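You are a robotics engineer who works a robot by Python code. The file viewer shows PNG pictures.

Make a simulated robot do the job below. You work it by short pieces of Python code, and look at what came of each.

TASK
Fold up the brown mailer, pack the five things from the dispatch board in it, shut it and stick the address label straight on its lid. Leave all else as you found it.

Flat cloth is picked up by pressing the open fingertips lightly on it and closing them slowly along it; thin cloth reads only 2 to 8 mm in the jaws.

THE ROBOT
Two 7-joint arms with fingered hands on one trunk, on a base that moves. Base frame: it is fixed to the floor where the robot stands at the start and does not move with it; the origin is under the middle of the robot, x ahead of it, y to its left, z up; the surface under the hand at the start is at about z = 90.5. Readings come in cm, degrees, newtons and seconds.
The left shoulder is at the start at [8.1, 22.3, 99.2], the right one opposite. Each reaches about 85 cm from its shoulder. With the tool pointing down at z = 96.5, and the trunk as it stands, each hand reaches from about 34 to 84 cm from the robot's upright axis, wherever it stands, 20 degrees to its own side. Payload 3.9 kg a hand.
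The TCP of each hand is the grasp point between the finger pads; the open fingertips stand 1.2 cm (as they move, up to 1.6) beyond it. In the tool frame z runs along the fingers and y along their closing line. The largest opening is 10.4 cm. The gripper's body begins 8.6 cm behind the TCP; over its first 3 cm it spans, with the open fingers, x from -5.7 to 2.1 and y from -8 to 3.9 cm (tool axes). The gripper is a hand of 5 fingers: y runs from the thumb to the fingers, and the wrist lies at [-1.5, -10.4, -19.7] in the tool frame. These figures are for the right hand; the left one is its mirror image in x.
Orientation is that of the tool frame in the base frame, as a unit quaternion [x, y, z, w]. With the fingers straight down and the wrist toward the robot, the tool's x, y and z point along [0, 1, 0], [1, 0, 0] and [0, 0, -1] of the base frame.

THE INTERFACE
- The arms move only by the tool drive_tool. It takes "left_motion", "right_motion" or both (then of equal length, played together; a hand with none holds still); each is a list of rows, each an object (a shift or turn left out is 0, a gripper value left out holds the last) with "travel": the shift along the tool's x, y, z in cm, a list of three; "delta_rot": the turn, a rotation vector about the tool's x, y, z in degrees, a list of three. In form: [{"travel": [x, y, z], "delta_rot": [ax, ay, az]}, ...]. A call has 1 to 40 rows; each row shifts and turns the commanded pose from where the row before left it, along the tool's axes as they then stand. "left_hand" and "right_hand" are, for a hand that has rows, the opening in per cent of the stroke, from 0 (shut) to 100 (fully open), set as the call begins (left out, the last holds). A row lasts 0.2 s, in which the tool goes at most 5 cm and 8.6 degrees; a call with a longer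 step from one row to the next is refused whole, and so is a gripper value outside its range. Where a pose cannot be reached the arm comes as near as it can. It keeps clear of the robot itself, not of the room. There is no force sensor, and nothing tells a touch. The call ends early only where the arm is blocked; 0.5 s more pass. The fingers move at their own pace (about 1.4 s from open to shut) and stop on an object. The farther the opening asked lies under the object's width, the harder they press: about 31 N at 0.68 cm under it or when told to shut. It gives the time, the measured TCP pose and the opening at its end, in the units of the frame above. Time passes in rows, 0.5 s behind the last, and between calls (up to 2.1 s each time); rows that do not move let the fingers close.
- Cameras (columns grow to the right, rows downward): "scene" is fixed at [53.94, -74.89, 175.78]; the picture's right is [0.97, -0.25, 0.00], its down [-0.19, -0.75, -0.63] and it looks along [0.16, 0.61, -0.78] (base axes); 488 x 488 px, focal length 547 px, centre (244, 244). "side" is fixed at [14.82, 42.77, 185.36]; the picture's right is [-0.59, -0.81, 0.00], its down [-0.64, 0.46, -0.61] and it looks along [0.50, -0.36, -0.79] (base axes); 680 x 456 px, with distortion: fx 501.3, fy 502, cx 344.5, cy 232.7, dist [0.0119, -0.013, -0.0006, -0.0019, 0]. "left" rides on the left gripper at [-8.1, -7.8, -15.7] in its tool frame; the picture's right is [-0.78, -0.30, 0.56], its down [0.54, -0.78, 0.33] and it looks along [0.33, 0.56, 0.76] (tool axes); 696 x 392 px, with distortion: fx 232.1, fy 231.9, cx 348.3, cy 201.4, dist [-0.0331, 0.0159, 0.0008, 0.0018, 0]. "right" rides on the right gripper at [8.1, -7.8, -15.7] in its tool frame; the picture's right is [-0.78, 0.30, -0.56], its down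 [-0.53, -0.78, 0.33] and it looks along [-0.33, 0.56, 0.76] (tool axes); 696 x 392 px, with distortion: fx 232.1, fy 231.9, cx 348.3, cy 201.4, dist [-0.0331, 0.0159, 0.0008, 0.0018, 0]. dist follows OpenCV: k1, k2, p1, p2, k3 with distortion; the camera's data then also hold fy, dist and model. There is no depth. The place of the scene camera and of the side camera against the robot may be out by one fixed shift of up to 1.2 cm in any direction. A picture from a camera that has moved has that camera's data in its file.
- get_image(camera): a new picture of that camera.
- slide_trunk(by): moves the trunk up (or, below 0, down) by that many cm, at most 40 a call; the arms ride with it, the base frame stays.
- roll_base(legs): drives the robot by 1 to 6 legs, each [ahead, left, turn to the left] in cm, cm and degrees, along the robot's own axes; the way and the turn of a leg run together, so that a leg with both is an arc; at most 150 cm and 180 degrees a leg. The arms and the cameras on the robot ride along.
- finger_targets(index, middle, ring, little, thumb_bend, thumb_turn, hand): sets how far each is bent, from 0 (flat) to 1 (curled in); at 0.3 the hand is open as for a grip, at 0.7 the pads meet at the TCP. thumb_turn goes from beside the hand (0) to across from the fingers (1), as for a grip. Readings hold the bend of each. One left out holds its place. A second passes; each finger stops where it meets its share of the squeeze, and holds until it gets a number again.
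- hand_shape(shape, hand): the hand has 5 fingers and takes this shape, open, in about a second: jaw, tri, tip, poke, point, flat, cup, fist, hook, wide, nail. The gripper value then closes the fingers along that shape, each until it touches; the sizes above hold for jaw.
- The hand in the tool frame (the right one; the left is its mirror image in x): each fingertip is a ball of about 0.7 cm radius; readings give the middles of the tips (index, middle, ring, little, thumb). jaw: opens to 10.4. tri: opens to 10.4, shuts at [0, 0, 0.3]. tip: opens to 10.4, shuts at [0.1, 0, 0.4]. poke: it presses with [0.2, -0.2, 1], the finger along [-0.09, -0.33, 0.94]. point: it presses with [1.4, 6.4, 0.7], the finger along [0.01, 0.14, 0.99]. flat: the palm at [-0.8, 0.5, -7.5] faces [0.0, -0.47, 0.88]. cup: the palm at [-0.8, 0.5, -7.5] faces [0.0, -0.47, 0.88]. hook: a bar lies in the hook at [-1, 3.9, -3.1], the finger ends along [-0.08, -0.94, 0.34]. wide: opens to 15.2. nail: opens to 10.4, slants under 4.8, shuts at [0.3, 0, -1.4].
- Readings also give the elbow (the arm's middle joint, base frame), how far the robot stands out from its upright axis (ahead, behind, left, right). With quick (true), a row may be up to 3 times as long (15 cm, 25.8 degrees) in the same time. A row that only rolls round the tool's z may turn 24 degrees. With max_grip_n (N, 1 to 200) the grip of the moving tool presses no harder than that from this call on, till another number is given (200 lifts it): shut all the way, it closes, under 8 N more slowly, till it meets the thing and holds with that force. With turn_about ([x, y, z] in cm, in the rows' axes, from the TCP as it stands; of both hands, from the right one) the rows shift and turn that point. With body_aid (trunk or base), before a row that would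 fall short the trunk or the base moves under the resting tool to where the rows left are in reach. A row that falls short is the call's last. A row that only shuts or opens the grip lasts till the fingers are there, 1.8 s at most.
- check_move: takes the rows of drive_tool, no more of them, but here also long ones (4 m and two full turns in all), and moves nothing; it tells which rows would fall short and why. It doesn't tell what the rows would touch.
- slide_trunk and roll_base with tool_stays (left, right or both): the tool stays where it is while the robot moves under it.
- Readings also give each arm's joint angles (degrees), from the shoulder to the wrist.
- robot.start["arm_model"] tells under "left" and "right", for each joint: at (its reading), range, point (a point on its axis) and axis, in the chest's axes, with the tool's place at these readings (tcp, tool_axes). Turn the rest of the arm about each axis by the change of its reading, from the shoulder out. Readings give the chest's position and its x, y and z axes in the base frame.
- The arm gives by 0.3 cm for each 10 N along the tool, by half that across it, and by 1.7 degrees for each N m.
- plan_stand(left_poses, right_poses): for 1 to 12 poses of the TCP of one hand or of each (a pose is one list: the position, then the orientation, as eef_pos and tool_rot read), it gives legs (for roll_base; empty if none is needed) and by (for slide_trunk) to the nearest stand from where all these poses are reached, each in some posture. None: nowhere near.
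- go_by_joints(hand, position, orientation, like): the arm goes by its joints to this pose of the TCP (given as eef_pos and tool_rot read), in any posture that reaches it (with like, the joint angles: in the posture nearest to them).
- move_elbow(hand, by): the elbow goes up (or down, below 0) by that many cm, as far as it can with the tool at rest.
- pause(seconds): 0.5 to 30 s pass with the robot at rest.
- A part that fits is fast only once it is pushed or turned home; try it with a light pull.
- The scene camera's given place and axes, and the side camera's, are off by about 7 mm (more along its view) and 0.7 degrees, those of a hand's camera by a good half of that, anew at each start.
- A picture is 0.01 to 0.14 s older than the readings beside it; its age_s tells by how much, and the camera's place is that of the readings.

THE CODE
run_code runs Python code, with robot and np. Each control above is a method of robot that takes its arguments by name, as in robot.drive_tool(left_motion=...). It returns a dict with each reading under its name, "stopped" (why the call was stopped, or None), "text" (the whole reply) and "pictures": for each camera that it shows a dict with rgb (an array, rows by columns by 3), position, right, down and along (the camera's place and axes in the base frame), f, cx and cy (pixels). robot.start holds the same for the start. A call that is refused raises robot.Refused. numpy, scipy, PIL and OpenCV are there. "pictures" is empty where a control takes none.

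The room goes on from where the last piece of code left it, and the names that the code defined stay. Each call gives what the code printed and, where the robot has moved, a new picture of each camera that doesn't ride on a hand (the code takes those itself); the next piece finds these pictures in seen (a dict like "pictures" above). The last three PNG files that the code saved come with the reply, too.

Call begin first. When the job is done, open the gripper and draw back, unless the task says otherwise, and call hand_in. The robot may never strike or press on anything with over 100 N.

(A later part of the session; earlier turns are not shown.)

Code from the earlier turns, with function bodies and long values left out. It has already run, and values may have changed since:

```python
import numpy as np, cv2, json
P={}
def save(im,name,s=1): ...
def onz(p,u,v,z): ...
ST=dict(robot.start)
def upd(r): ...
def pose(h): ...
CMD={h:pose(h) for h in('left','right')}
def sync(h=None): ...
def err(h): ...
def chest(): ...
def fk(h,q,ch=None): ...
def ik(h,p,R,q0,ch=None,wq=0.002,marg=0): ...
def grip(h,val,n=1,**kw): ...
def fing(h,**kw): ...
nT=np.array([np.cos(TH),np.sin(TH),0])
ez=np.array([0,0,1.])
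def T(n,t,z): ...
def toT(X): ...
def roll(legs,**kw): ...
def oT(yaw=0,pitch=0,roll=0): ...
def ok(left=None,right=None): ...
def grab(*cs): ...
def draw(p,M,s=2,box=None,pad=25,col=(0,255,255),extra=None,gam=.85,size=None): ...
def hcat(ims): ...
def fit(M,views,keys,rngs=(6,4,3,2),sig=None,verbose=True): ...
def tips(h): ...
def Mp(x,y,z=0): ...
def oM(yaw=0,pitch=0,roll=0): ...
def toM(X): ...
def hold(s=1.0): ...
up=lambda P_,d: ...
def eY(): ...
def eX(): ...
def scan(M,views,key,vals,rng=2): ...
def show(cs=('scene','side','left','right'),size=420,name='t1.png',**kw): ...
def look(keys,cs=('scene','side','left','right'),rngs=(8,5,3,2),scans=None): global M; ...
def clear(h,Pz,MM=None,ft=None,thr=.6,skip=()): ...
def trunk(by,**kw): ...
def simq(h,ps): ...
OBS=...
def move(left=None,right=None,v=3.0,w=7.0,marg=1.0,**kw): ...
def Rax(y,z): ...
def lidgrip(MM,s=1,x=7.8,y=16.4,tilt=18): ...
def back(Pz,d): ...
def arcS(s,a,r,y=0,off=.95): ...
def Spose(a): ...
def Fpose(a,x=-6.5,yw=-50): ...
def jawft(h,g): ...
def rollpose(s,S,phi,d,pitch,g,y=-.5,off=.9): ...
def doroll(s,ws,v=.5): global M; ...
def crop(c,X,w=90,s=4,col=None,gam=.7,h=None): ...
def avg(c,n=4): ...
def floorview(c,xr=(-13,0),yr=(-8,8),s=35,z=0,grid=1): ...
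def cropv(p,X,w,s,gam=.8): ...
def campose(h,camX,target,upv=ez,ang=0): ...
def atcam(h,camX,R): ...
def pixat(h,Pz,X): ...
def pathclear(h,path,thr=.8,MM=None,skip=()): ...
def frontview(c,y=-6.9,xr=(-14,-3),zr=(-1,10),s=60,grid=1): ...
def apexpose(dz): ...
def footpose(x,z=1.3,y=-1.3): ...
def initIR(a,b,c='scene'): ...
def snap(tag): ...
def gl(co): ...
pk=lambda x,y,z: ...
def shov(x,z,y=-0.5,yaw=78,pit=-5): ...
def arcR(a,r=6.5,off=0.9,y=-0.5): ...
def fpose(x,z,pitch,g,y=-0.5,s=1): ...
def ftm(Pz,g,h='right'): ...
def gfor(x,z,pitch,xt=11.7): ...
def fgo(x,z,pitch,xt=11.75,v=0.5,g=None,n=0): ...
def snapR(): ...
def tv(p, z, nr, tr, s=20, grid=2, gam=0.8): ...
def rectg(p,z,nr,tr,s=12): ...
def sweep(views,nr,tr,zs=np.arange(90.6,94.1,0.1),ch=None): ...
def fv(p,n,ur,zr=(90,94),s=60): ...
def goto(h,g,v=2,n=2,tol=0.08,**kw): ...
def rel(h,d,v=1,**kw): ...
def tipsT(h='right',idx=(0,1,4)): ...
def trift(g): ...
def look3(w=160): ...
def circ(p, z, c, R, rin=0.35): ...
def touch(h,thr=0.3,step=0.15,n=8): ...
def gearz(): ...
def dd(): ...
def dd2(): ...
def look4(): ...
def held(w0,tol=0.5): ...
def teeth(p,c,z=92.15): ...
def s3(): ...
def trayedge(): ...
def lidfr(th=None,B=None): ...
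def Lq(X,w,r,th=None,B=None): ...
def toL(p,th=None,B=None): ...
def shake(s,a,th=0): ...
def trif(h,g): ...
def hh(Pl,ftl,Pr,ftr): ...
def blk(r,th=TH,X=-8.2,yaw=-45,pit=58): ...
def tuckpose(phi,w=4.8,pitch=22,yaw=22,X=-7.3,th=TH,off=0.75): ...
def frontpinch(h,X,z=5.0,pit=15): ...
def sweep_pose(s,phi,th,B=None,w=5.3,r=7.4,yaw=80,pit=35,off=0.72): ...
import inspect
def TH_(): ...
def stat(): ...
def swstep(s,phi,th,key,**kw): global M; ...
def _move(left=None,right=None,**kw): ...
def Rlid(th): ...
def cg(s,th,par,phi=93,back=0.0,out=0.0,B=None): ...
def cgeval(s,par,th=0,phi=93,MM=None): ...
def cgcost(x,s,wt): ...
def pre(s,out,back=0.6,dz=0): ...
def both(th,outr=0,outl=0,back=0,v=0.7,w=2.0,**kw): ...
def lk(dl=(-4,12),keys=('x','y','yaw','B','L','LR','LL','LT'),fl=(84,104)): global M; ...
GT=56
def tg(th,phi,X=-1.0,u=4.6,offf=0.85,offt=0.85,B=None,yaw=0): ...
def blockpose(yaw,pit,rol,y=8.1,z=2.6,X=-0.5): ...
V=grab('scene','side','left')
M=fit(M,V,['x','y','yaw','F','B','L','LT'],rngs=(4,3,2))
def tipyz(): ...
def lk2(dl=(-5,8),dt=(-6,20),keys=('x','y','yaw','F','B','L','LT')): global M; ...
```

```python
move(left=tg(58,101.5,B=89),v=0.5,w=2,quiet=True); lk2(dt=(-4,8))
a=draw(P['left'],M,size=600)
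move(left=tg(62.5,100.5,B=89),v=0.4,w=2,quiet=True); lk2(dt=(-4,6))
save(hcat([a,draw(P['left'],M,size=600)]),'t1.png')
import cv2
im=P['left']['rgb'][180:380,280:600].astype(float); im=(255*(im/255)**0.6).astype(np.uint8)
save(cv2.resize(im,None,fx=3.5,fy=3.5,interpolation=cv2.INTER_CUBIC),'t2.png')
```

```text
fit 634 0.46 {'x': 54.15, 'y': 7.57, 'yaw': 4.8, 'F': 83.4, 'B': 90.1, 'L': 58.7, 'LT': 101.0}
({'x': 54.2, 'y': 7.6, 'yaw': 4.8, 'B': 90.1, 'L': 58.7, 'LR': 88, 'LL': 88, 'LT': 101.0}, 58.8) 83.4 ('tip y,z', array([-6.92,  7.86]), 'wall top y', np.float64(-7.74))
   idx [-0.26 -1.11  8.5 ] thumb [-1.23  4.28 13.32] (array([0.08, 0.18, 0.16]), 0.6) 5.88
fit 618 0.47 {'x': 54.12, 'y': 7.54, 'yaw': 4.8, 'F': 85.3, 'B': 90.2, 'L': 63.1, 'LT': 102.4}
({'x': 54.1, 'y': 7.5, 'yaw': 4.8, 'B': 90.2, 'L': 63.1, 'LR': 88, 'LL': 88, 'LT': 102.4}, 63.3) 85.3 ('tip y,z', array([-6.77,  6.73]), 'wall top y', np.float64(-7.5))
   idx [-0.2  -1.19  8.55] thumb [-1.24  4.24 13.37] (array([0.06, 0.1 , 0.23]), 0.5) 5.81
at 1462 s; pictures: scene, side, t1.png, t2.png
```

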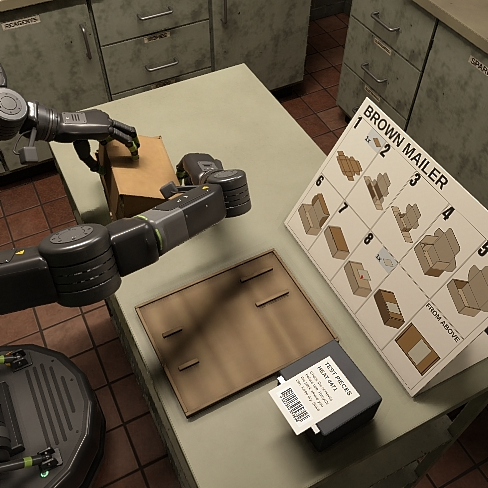

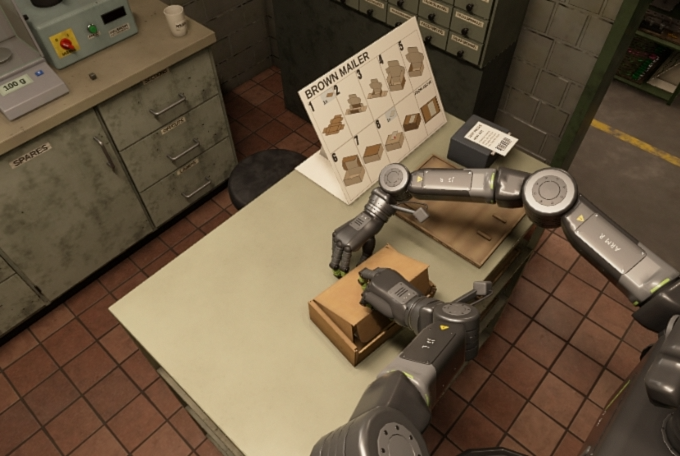

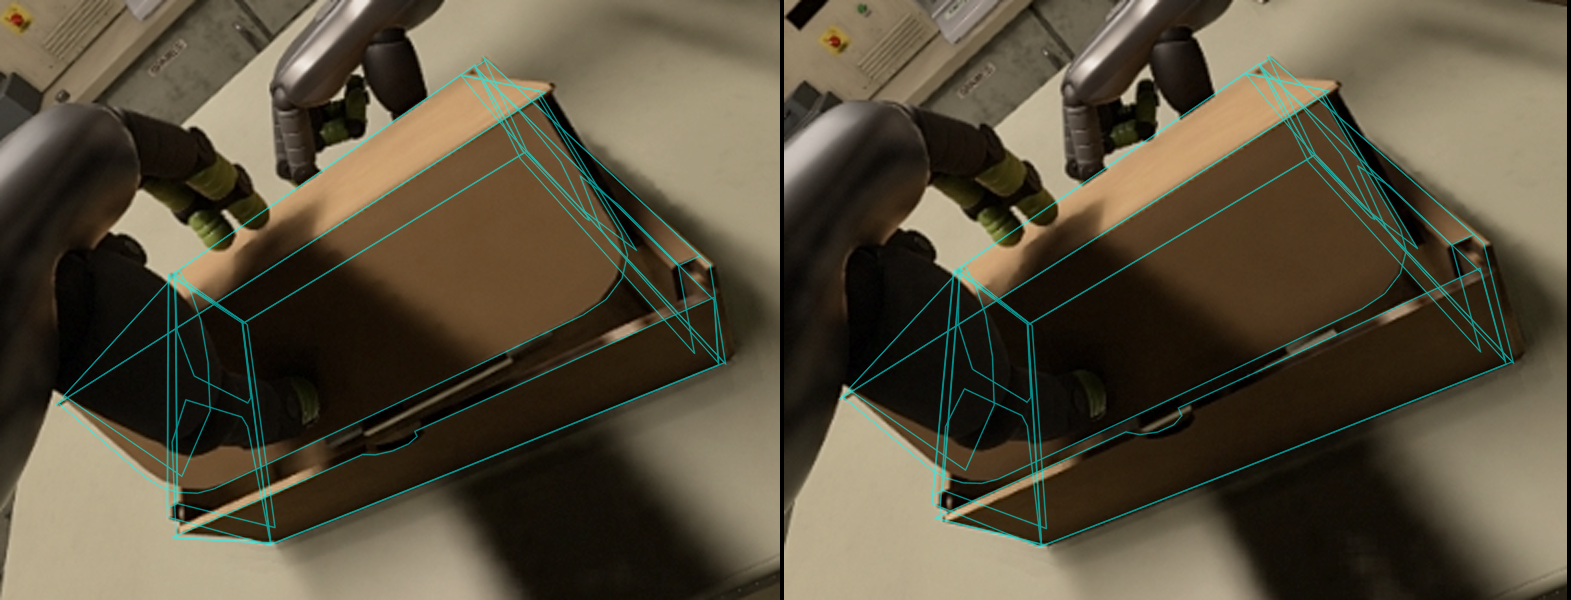

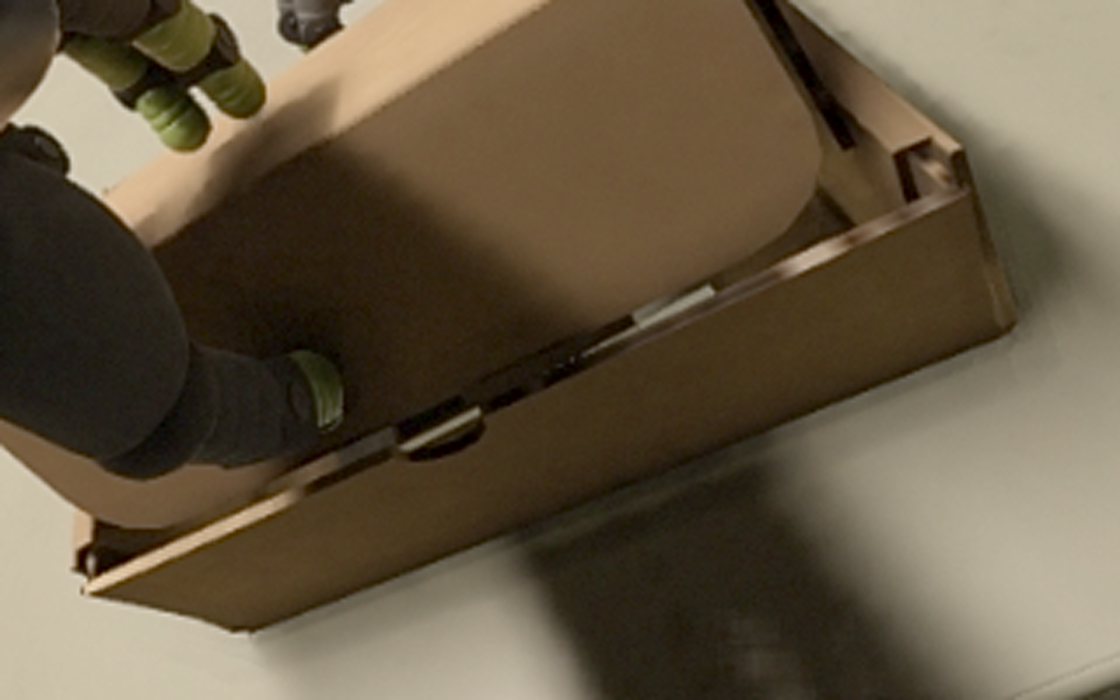

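```python
move(left=tg(66.5,96.5,B=90,offf=0.6),v=0.4,w=2,quiet=True); lk2(dt=(-10,4))
fing('left',thumb_bend=0.36)
lk2(dt=(-10,4),dl=(-8,4))
print(toM(tips('left')).round(2))
im=P['left']['rgb'][120:380,250:600].astype(float); im=(255*(im/255)**0.6).astype(np.uint8)
save(cv2.resize(im,None,fx=3,fy=3,interpolation=cv2.INTER_CUBIC),'t2.png')
show(('scene','side'),size=600)
```

```text
fit 590 0.47 {'x': 54.12, 'y': 7.57, 'yaw': 4.6, 'F': 86.1, 'B': 89.7, 'L': 66.7, 'LT': 99.3}
({'x': 54.1, 'y': 7.6, 'yaw': 4.6, 'B': 89.7, 'L': 66.7, 'LR': 88, 'LL': 88, 'LT': 99.3}, 66.4) 86.1 ('tip y,z', array([-7.02,  6.08]), 'wall top y', np.float64(-7.4))
   idx [-0.42 -0.66  8.64] thumb [-1.42  4.58 13.6 ] (array([0.04, 0.32, 0.1 ]), 0.6) 5.88
fit 598 0.45 {'x': 54.0, 'y': 7.58, 'yaw': 4.6, 'F': 86.1, 'B': 89.1, 'L': 67.9, 'LT': 99.2}
({'x': 54.0, 'y': 7.6, 'yaw': 4.6, 'B': 89.1, 'L': 67.9, 'LR': 88, 'LL': 88, 'LT': 99.2}, 67.0) 86.1 ('tip y,z', array([-6.95,  5.93]), 'wall top y', np.float64(-7.39))
   idx [-0.47 -0.64  8.55] thumb [-1.57  5.27 14.49] (array([0.02, 0.35, 0.13]), 0.6) 6.99
[[-0.47 -0.61 11.23]
 [-2.21 -0.58 11.41]
 [-3.8  -6.93 15.34]
 [-4.89 -7.2  15.89]
 [-1.57 -8.39  8.11]]
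at 1464 s; pictures: scene, side, t2.png, t1.png
```

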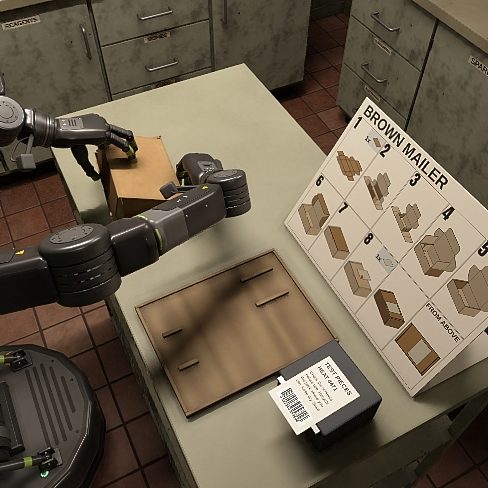

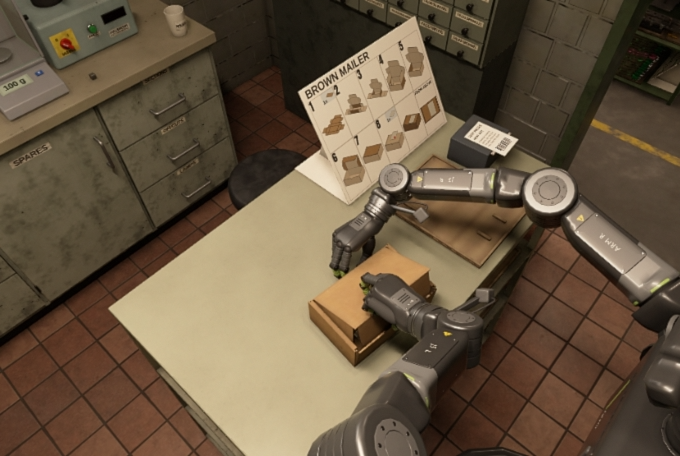

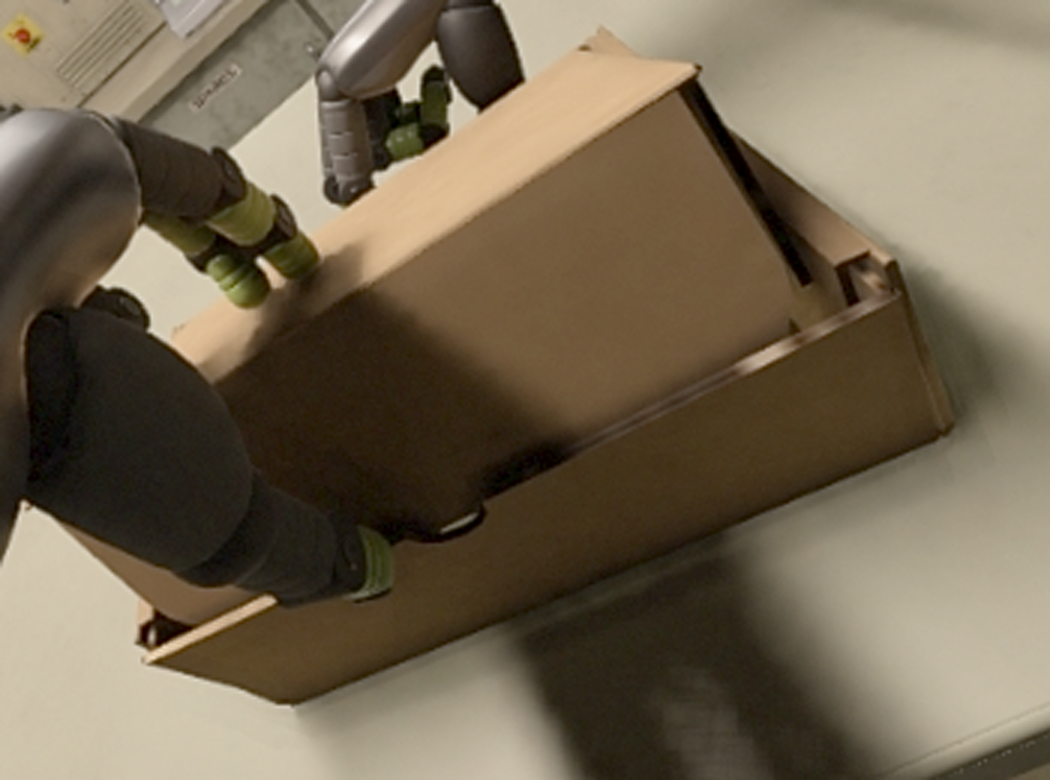

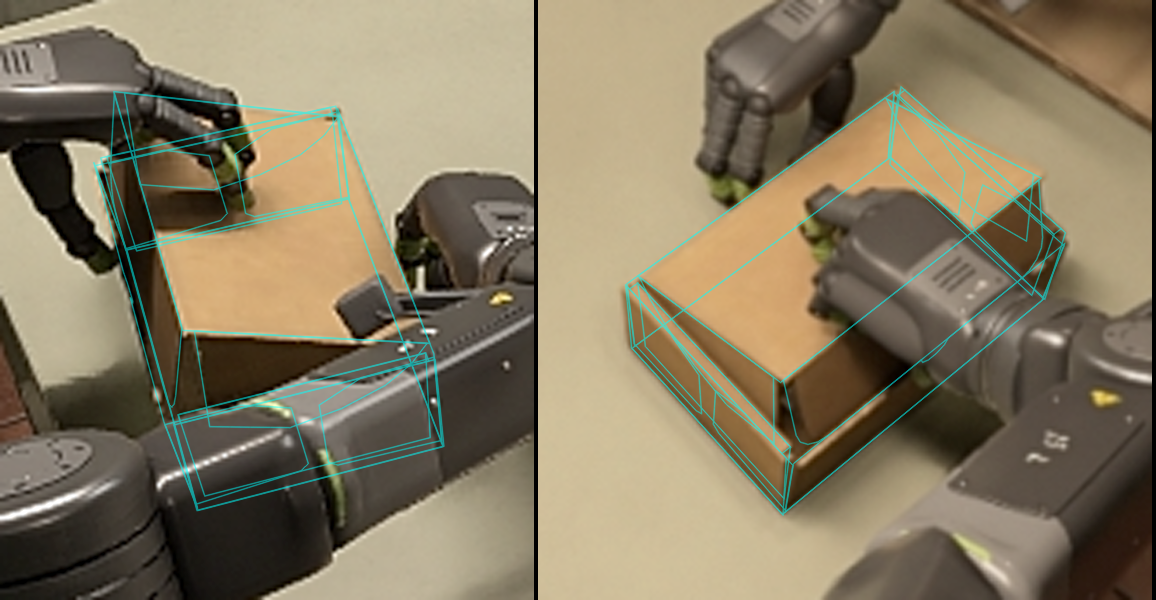

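```python
fing('left',thumb_bend=0.22); hold(0.5)
print(toM(tips('left')).round(2),ST['left_bend'])
Rl=CMD['left'][1]; fl=np.array(ST['left_fingertips'])
def lidpress(th,r=9.0,off=0.8,X=-0.3,Rr=None):
    Rr=Rl if Rr is None else Rr
    return (Lq(X,-off,r,th)-Rr.apply(fl[0]),Rr)
for th in (72,80,90):
    MM=dict(M); MM['L']=th+90-M['B']; MM['LT']=95
    print(th,clear('left',lidpress(th),MM,fl,thr=0.8))
print(ok(left=[lidpress(t) for t in (72,80,90)]))
```

```text
[[ -0.34  -0.63  11.36]
 [ -2.37  -0.53  11.29]
 [ -3.84  -6.88  15.22]
 [ -4.94  -7.15  15.77]
 [ -1.91 -10.02   7.87]] [0.49, 0.48, 0.96, 0.97, 0.29, 1.0]
72 {'L': ('mid2', -0.1)}
80 {'L': ('mid2', -0.1)}
90 {'L': ('mid2', -0.1)}
True
at 1466 s; pictures: scene, side
```

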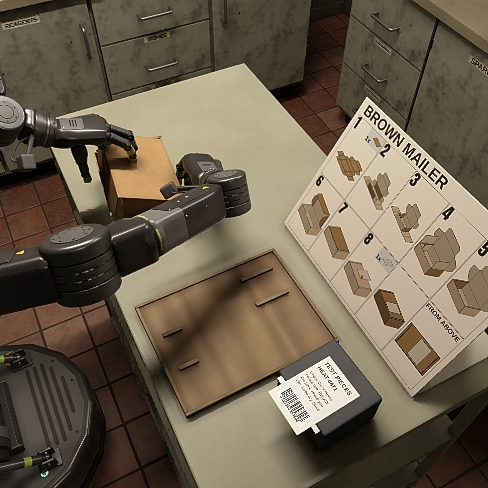

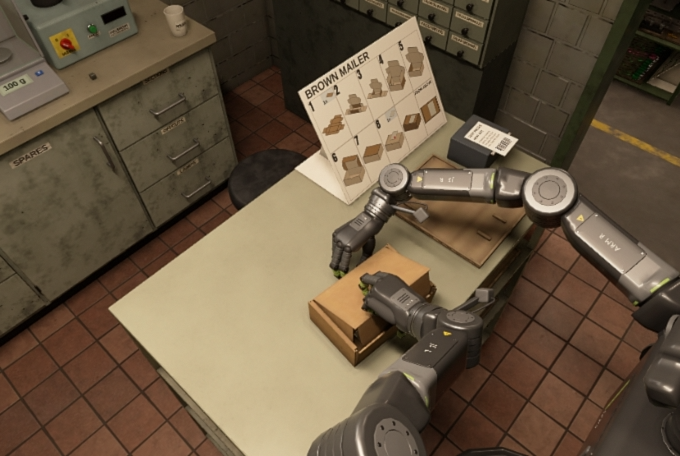

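```python
for th in (75,83,88):
    move(left=lidpress(th,r=8.7),v=0.5,quiet=True); lk2(dl=(0,12),dt=(-8,2),keys=('x','y','yaw','F','B','L'))
im=P['left']['rgb'][100:380,250:620].astype(float); im=(255*(im/255)**0.7).astype(np.uint8)
save(cv2.resize(im,None,fx=3,fy=3,interpolation=cv2.INTER_CUBIC),'t2.png')
show(('scene','side'),size=600)
```

```text
fit 533 0.48 {'x': 54.12, 'y': 7.5, 'yaw': 4.6, 'F': 85.5, 'B': 89.8, 'L': 73.5}
({'x': 54.1, 'y': 7.5, 'yaw': 4.6, 'B': 89.8, 'L': 73.5, 'LR': 88, 'LL': 88, 'LT': 95.2}, 73.3) 85.5 ('tip y,z', array([-7.26,  4.5 ]), 'wall top y', np.float64(-7.47))
   idx [-0.62 -1.    8.55] thumb [-2.04  5.19 16.64] (array([0.18, 0.1 , 0.33]), 0.7) 8.8
fit 582 0.47 {'x': 54.07, 'y': 7.53, 'yaw': 4.5, 'F': 85.9, 'B': 90.5, 'L': 82.8}
({'x': 54.1, 'y': 7.5, 'yaw': 4.5, 'B': 90.5, 'L': 82.8, 'LR': 88, 'LL': 88, 'LT': 87.2}, 83.3) 85.9 ('tip y,z', array([-7.59,  2.16]), 'wall top y', np.float64(-7.43))
   idx [-0.7  -0.81  8.89] thumb [-2.03  3.45 17.43] (array([0.07, 0.23, 0.27]), 0.6) 8.24
fit 601 0.45 {'x': 54.19, 'y': 7.57, 'yaw': 4.3, 'F': 85.1, 'B': 91.4, 'L': 92.6}
({'x': 54.2, 'y': 7.6, 'yaw': 4.3, 'B': 91.4, 'L': 92.6, 'LR': 88, 'LL': 88, 'LT': 85.2}, 94.0) 85.1 ('tip y,z', array([-6.74, -0.43]), 'wall top y', np.float64(-7.52))
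   idx [-0.86 -1.52  9.14] thumb [-2.2   0.95 18.1 ] (array([0.06, 0.44, 0.19]), 0.6) 7.97
at 1470 s; pictures: scene, side, t2.png, t1.png
```

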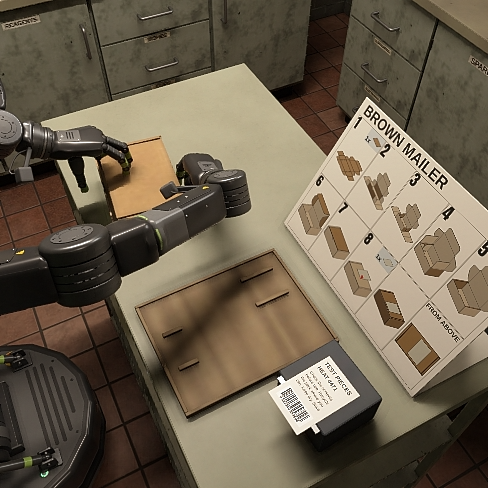

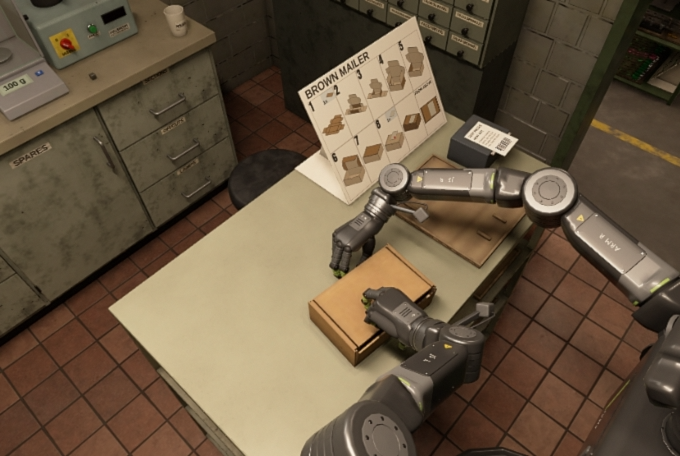

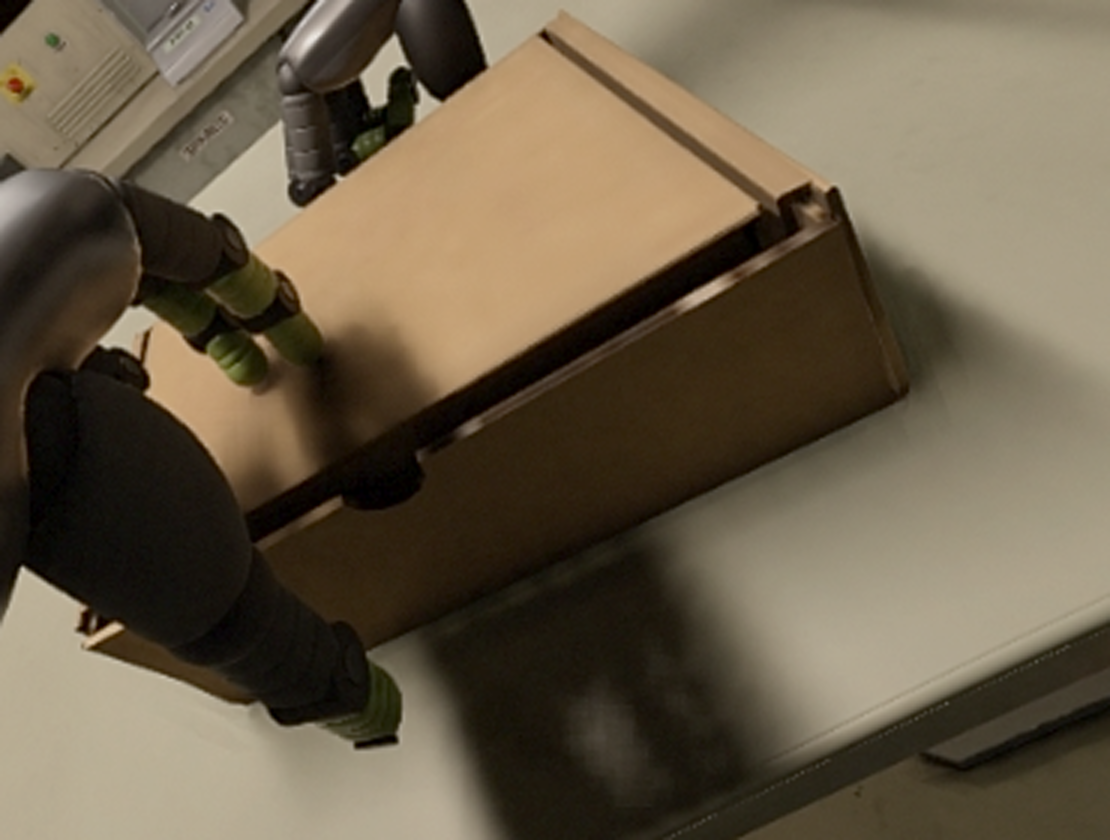

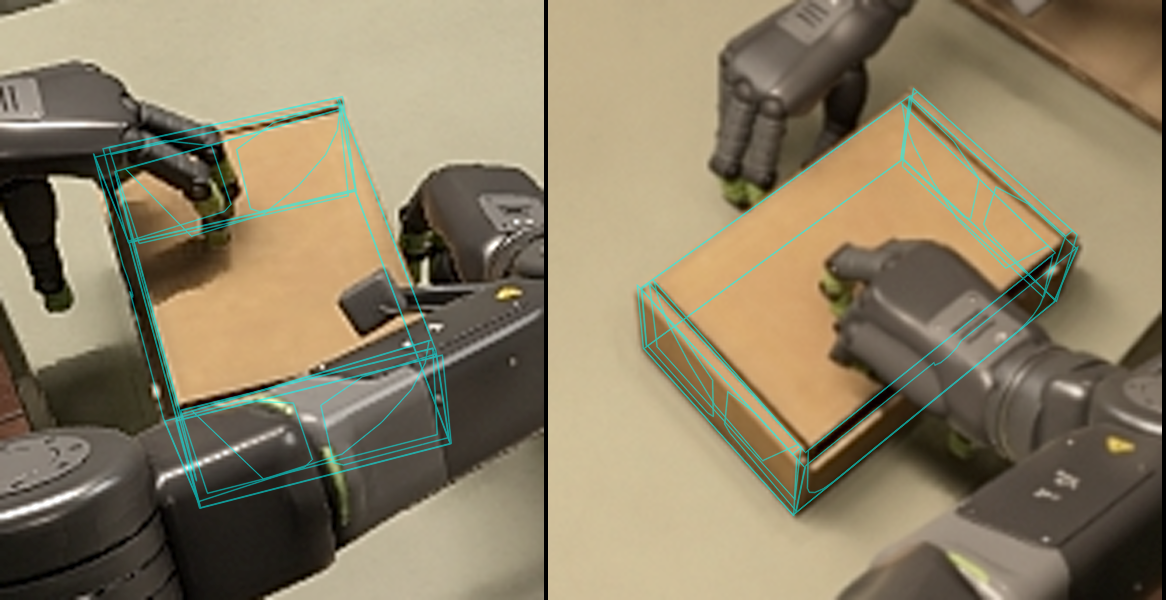

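```python
print(toM(tips('left')).round(2),ST['left_bend'])
for i in range(6):
    rel('left',[0,0,-0.15],v=0.5)
    print(round(err('left')[0][2],2),toM(tips('left'))[:2,2].round(2),ST['left_bend'][:2])
    if err('left')[0][2]>0.48: break
hold(4)
print(round(err('left')[0][2],2),toM(tips('left'))[:2,2].round(2))
a=grab('side')
im0=P['side']['rgb'][230:380,290:460].copy()
rel('left',[0,0,1.0],v=0.3); rel('left',[0,0,4.0],v=1.0); hold(1.0)
grab('side','left','scene')
im1=P['side']['rgb'][230:380,290:460].copy()
save(cv2.resize(np.hstack([im0,im1]),None,fx=4,fy=4,interpolation=cv2.INTER_CUBIC),'t1.png')
save(P['left']['rgb'],'t2.png')
```

```text
[[ -0.86  -2.49   8.18]
 [ -2.83  -1.78   8.28]
 [ -4.13  -8.14  12.45]
 [ -5.23  -8.42  13.  ]
 [ -2.2  -11.26   5.1 ]] [0.54, 0.48, 0.96, 0.97, 0.28, 1.0]
0.23 [8.42 8.53] [0.48, 0.47]
0.25 [8.29 8.38] [0.48, 0.48]
0.31 [8.22 8.3 ] [0.48, 0.48]
0.13 [7.88 7.9 ] [0.48, 0.48]
0.26 [7.87 7.66] [0.49, 0.48]
0.24 [7.67 7.79] [0.48, 0.47]
0.39 [7.82 7.84]
at 1482 s; pictures: scene, side, t1.png, t2.png
```

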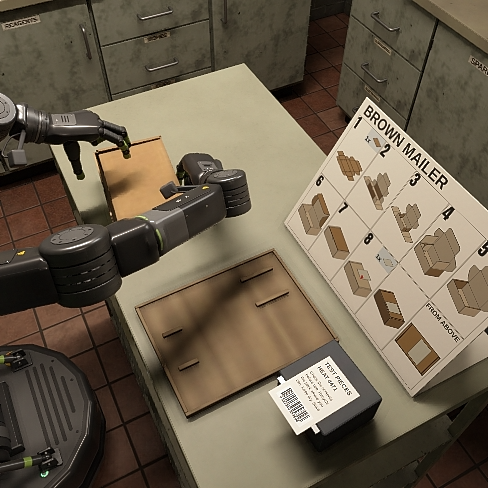

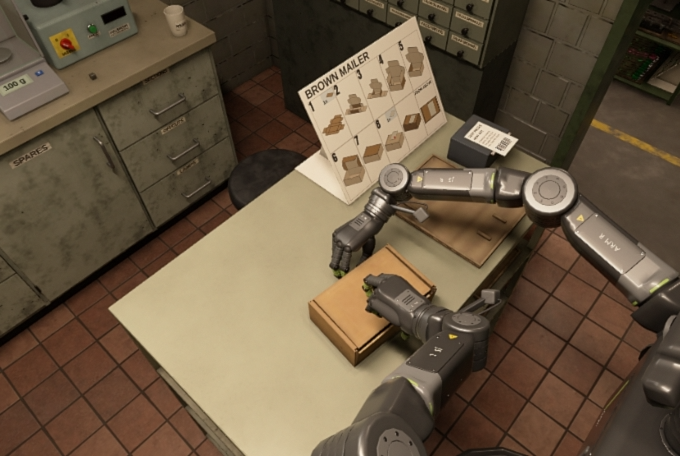

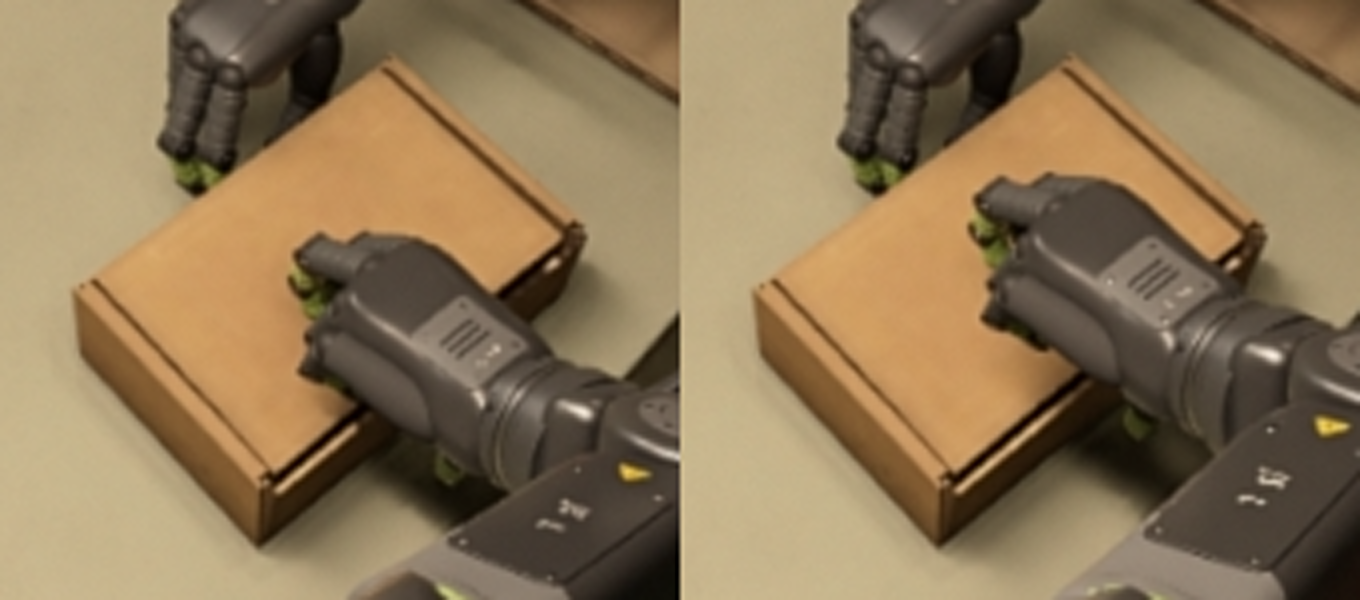

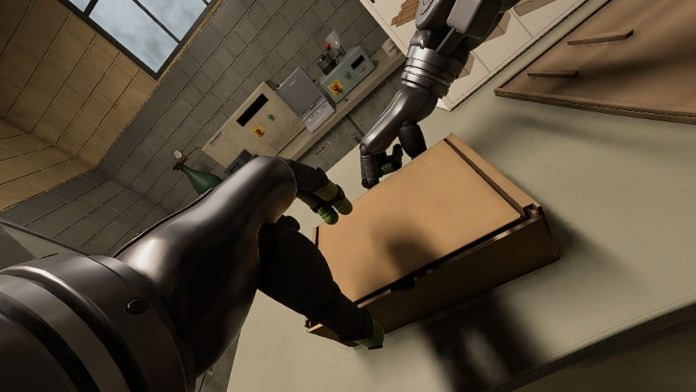

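```python
c0=CMD['right']
move(right=[(c0[0]+eY()*1.2+ez*0.5,c0[1]),(c0[0]+eY()*1.5+ez*8+eX()*2,c0[1]),(Mp(14,6,16),oM(65,25,15)),(Mp(18,-2,17),oM(35,30,5))],v=2.5)
move(left=[up(CMD['left'],3),(Mp(-16,-4,17),oM(-30,30,0))],v=2.5)
M['L']=90; M['B']=90; M['LT']=90
hold(3)
look(['x','y','yaw','F','B','L'],rngs=(5,3,2))
print(stat())
show()
save(hcat([P['left']['rgb'],P['right']['rgb']]),'t2.png')
```

```text
right [ 53.46 -10.54 108.14] err [-0.09 -0.02  0.34] 0.2 w 1.58 q [  50    2   14  128 -142  112  173]
left [ 48.94  23.34 107.94] err [-0.06  0.11  0.14] 0.3 w 8.64 q [ 142   60 -132  119   75  -17   37]
fit 1090 0.51 {'x': 54.1, 'y': 7.35, 'yaw': 4.7, 'F': 85.8, 'B': 90.6, 'L': 91.5}
({'x': 54.1, 'y': 7.4, 'yaw': 4.7, 'B': 90.6, 'L': 91.5, 'LR': 88, 'LL': 88, 'LT': 90}, 92.1)
at 1494 s; pictures: scene, side, t1.png, t2.png
```

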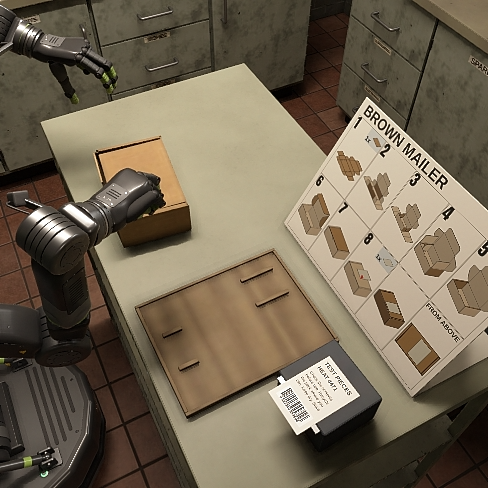

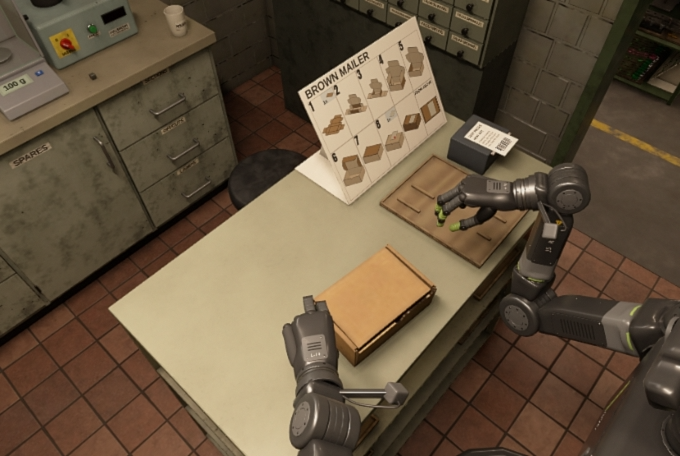

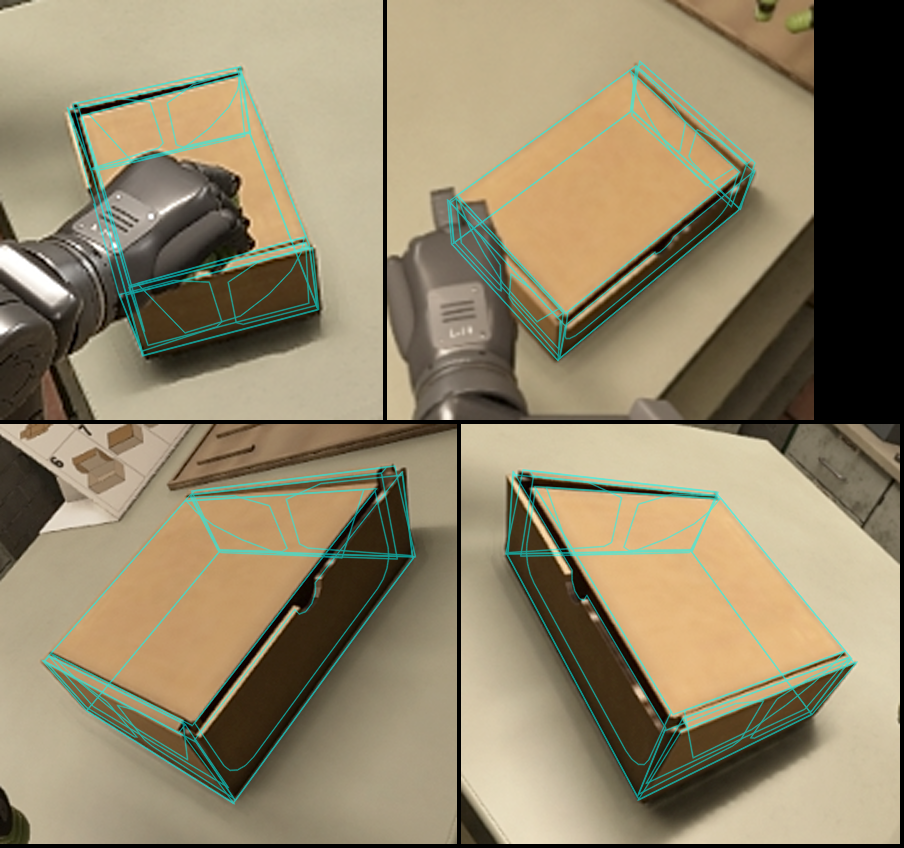

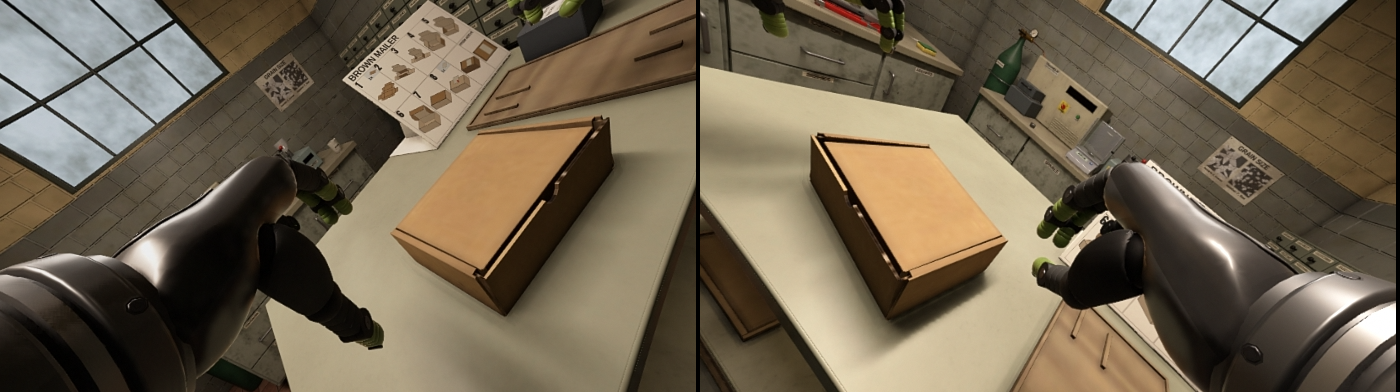

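```python
print(toT(np.array(ST['right_elbow'])),toT(np.array(ST['left_elbow'])), ST['robot x, y, heading'], ST['chest position'])
grab('scene','side')
save(hcat([cv2.resize(P['scene']['rgb'][330:470,250:400],None,fx=5,fy=5,interpolation=cv2.INTER_CUBIC),cv2.resize(P['scene']['rgb'][270:410,330:480],None,fx=5,fy=5,interpolation=cv2.INTER_CUBIC)]),'t1.png')
```

```text
[ 29.43712464 -27.79969412  90.28      ] [ 17.49408652  46.45714086 124.08      ] [2.41, -3.49, 12.9] [1.86, -3.45, 112.42]
at 1494 s; pictures: t1.png
```

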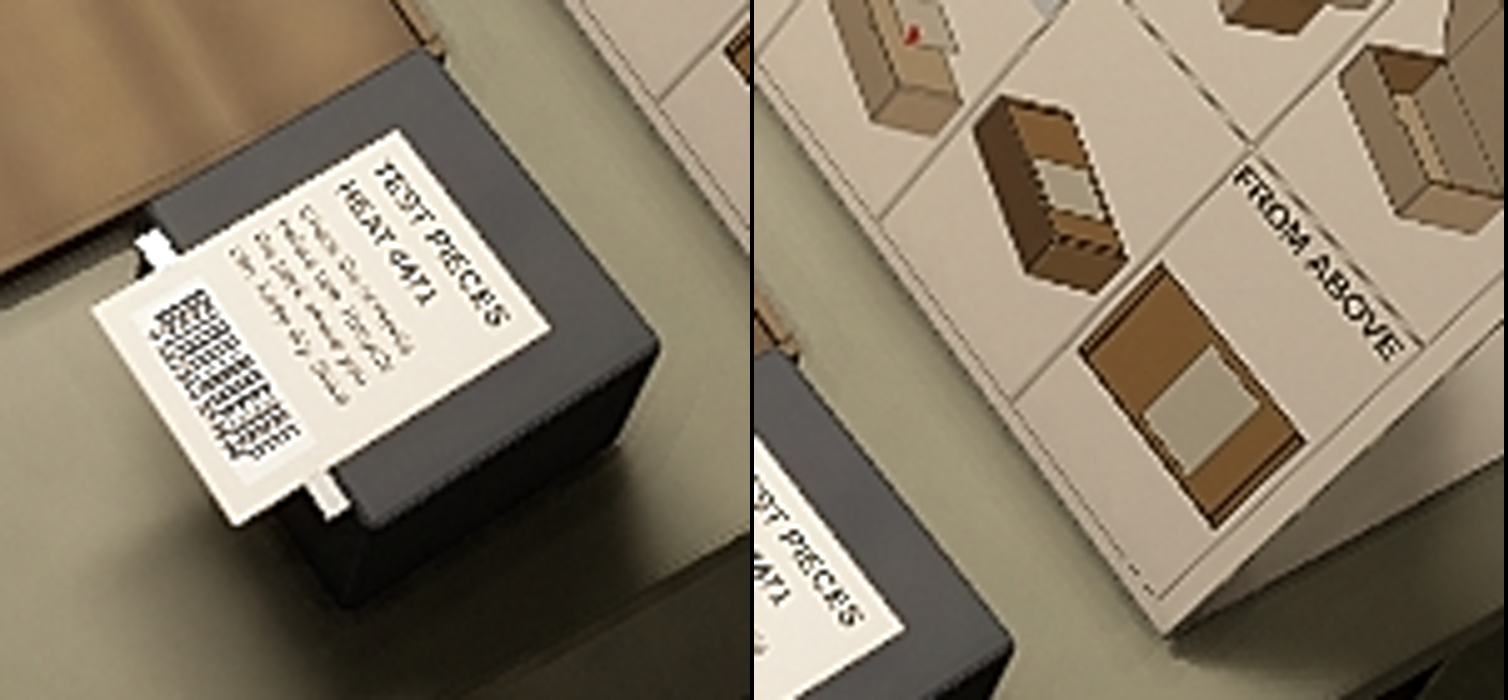

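```python
trunk(8)
roll([[-12,0,0]])
print(toT(pose('right')[0]),toT(np.array(ST['right_elbow'])),ST['right_joint angles'])
g=(T(40,-33,114),oT(0,50,0))
try:
    r=upd(robot.go_by_joints(hand='right',position=list(g[0]),orientation=list(g[1].as_quat()),like=[48,60,-55,125,-19,-28,88])); sync()
    print(r['stopped'],ST['right_joint angles'],toT(pose('right')[0]),toT(np.array(ST['right_elbow'])))
except robot.Refused as e: print(e)
```

```text
None [0.13, -3.76, 120.59] [-32.0, 7.1]
None [-9.06, -5.83, 12.5]
[ 38.12338984 -21.68223575 116.06      ] [ 15.47165589 -29.00902556  98.45      ] [45.7, 4.3, 12.3, 124.3, -141.8, 107.8, 172.4]
None [53.6, 77.9, -54.2, 134.5, 0.7, -54.9, 82.5] [ 40.017586   -32.95188175 113.92      ] [ -1.10979614 -57.81026944 116.46      ]
at 1503 s; pictures: scene, side
```

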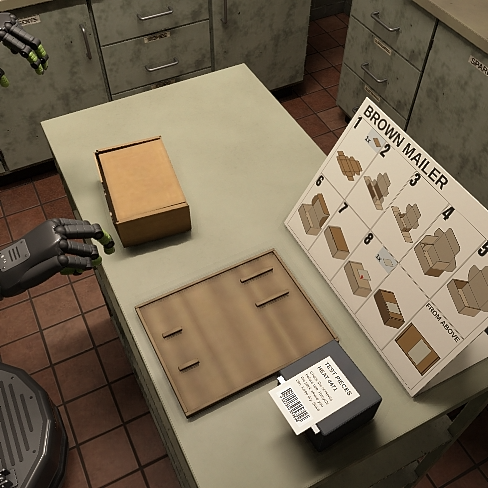

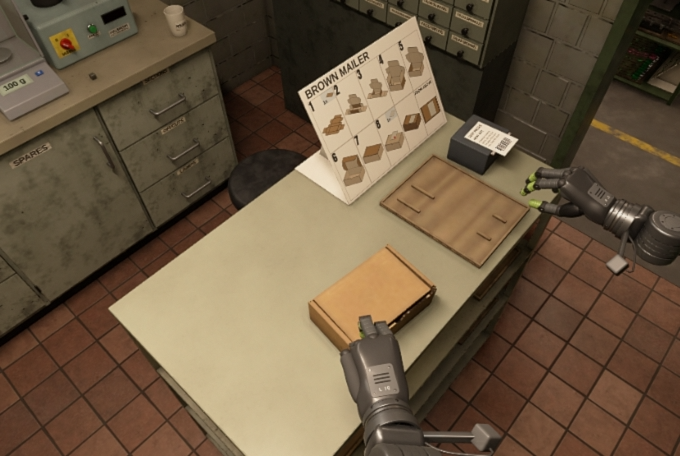

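```python
grab('scene','side','right','left')
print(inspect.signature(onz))
for uv in ((560,168),(680,165),(600,122),(680,120),(680,260)):
    print(uv,toT(onz(P['side'],uv,0)).round())
print(OBS)
save(hcat([P['right']['rgb'],P['left']['rgb']]),'t1.png')
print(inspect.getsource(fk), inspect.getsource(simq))
```

```text
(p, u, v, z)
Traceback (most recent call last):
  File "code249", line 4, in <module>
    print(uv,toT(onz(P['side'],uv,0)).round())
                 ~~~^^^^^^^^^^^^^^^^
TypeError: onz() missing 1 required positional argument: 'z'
at 1503 s; pictures: none, as the robot has not moved
```

```python
for uv in ((560,168),(680,165),(600,122),(680,120),(680,260)):
    print(uv,toT(onz(P['side'],uv[0],uv[1],0)).round())
print(OBS)
save(hcat([P['right']['rgb'],P['left']['rgb']]),'t1.png')
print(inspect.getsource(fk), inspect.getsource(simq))
```

```text
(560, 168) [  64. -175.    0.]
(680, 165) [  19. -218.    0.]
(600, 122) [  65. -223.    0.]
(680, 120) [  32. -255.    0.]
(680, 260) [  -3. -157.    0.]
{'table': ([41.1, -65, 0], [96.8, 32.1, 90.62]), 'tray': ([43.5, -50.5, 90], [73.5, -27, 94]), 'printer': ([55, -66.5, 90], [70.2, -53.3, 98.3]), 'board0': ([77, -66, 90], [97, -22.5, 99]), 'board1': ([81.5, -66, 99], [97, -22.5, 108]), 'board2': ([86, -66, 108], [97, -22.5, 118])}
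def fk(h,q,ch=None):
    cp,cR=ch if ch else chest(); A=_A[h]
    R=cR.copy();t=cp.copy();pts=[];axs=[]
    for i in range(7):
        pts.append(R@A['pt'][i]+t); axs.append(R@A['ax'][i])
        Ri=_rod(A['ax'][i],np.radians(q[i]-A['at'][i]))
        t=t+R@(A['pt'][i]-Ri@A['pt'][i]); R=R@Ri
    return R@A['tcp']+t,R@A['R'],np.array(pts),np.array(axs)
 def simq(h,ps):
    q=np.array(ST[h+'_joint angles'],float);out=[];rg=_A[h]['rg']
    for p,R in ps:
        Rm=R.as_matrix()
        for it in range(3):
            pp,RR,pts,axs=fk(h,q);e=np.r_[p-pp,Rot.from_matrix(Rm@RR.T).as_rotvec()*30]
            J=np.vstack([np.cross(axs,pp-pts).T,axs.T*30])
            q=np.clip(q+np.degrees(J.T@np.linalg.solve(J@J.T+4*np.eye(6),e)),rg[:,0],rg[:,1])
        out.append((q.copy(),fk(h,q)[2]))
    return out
at 1503 s; pictures: t1.png
```

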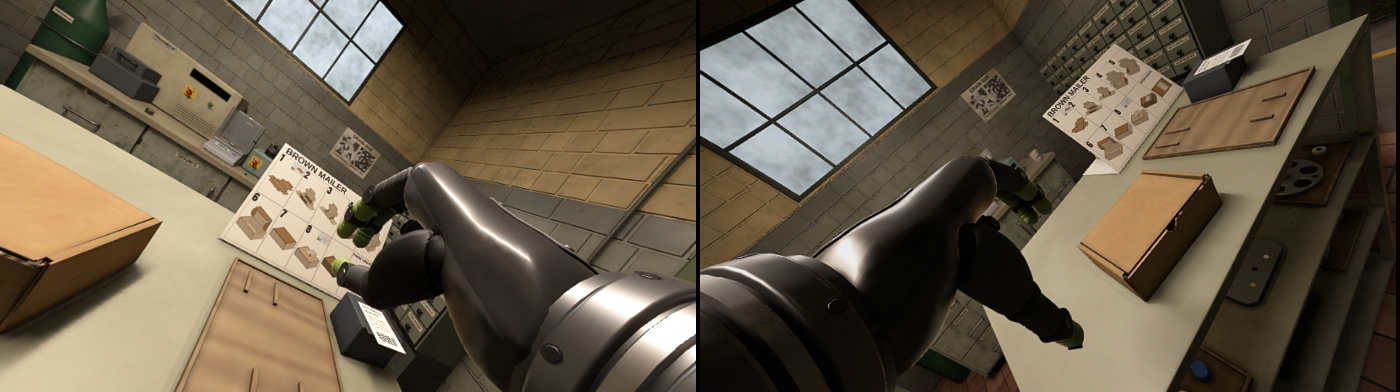

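```python
cp,cR=chest()
print(toT(cp))
LY=3.8
def labpose(d=1.1,dz=0,pit=70,side=0):
    yaw=np.radians(12.4+LY); ex=np.array([np.cos(yaw),np.sin(yaw),0]); ey=np.array([-np.sin(yaw),np.cos(yaw),0])
    Rr=oT(LY,pit,0)
    return (T(55.55,-60.35,98.0+dz)+ex*d+ey*side-Rr.apply([0,0,0.35]),Rr)
q0=np.array(ST['right_joint angles'])
def tryik(h,Pz,n,t,z,q0):
    ch=(T(n,t,z),cR); q,e=ik(h,Pz[0],Pz[1],q0,ch=ch); pts=fk(h,q,ch)[2]
    return q.round().astype(int).tolist(),round(e,2),toT(pts[3]).round().tolist()
for n,t,z in ((-10,-32,120),(-10,-32,112),(-4,-32,120),(-4,-32,112),(-10,-40,115),(-16,-32,115)):
    print('pick',n,t,z,tryik('right',labpose(),n,t,z,q0))
PL=(Mp(1.8,-4.7,8.6),oM(0,70,0))
for n,t,z in ((-10,-4,120),(-10,6,120),(-10,14,120),(-10,6,114),(-14,6,118)):
    print('place',n,t,z,tryik('right',PL,n,t,z,q0))
print(clear('right',labpose(),ft=trif('right',35),thr=3),clear('right',PL,ft=trif('right',5),thr=3))
```

```text
[-12.65251629  -3.85293804 120.74      ]
pick -10 -32 120 ([48, 52, -74, 87, -72, -48, 137], np.float64(0.0), [10.0, -79.0, 106.0])
pick -10 -32 112 ([46, 55, -59, 97, -59, -39, 121], np.float64(0.0), [9.0, -80.0, 98.0])
pick -4 -32 120 ([41, 59, -71, 100, -71, -53, 132], np.float64(0.0), [13.0, -81.0, 106.0])
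pick -4 -32 112 ([41, 63, -60, 110, -58, -46, 119], np.float64(0.0), [11.0, -82.0, 100.0])
pick -10 -40 115 ([48, 45, -66, 96, -59, -48, 114], np.float64(0.0), [12.0, -84.0, 99.0])
pick -16 -32 115 ([56, 46, -70, 78, -69, -38, 135], np.float64(0.0), [8.0, -77.0, 102.0])
place -10 -4 120 ([47, 15, -79, 92, -59, -82, 93], np.float64(0.0), [17.0, -33.0, 98.0])
place -10 6 120 ([44, 31, -74, 102, -59, -76, 97], np.float64(0.0), [14.0, -31.0, 99.0])
place -10 14 120 ([41, 43, -71, 106, -59, -70, 104], np.float64(0.0), [11.0, -29.0, 101.0])
place -10 6 114 ([47, 32, -71, 109, -52, -76, 88], np.float64(0.0), [15.0, -32.0, 95.0])
place -14 6 118 ([49, 29, -73, 96, -55, -72, 98], np.float64(0.0), [12.0, -30.0, 98.0])
{'table': ('flange', 2.5)} {'F': ('thumb1', -1.0), 'L': ('thumb2', -0.7), 'LT': ('thumb2', -0.7)}
at 1503 s; pictures: none, as the robot has not moved
```

```python
move(left=(T(36,22,116),oT(-10,40,0)),v=3)
roll([[0,-30,0]])
trunk(-3)
print(toT(np.array([*ST['robot x, y, heading'][:2],0])))
grip('right',35,n=4)
Pz=labpose(d=-5)
rp=[(Pz[0]+ez*7-nT*3,oT(LY,62,0)),Pz]
print(ok(right=rp),clear('right',Pz,ft=trif('right',35),thr=3))
move(right=rp,v=2.5)
print(goto('right',Pz))
V=avg('right') if False else grab('right','scene','side')
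save(cv2.resize(P['right']['rgb'][60:330,150:550],None,fx=3,fy=3,interpolation=cv2.INTER_CUBIC),'t1.png')
```

```text
left [ 30.18  29.47 115.97] err [-0.26  0.25 -0.03] 0.3 w 8.64 q [ 80  83 -69 138  30 -49  68]
None [-2.45, -36.56, 12.0]
the arm was blocked (the scanner: something stands in the trunk's way); the commanded pose is now the measured one [-4.69, -36.75, 119.06] [-30.6, 8.5]
[-10.24357064 -35.18103694   0.        ]
True {}
right [ 62.24 -48.53  97.94] err [ 0.14 -0.03 -0.18] 0.4 w 3.68 q [ 18  36 -26  98 -81 -24 115]
[-0.1  -0.05  0.04]
at 1515 s; pictures: scene, side, t1.png
```

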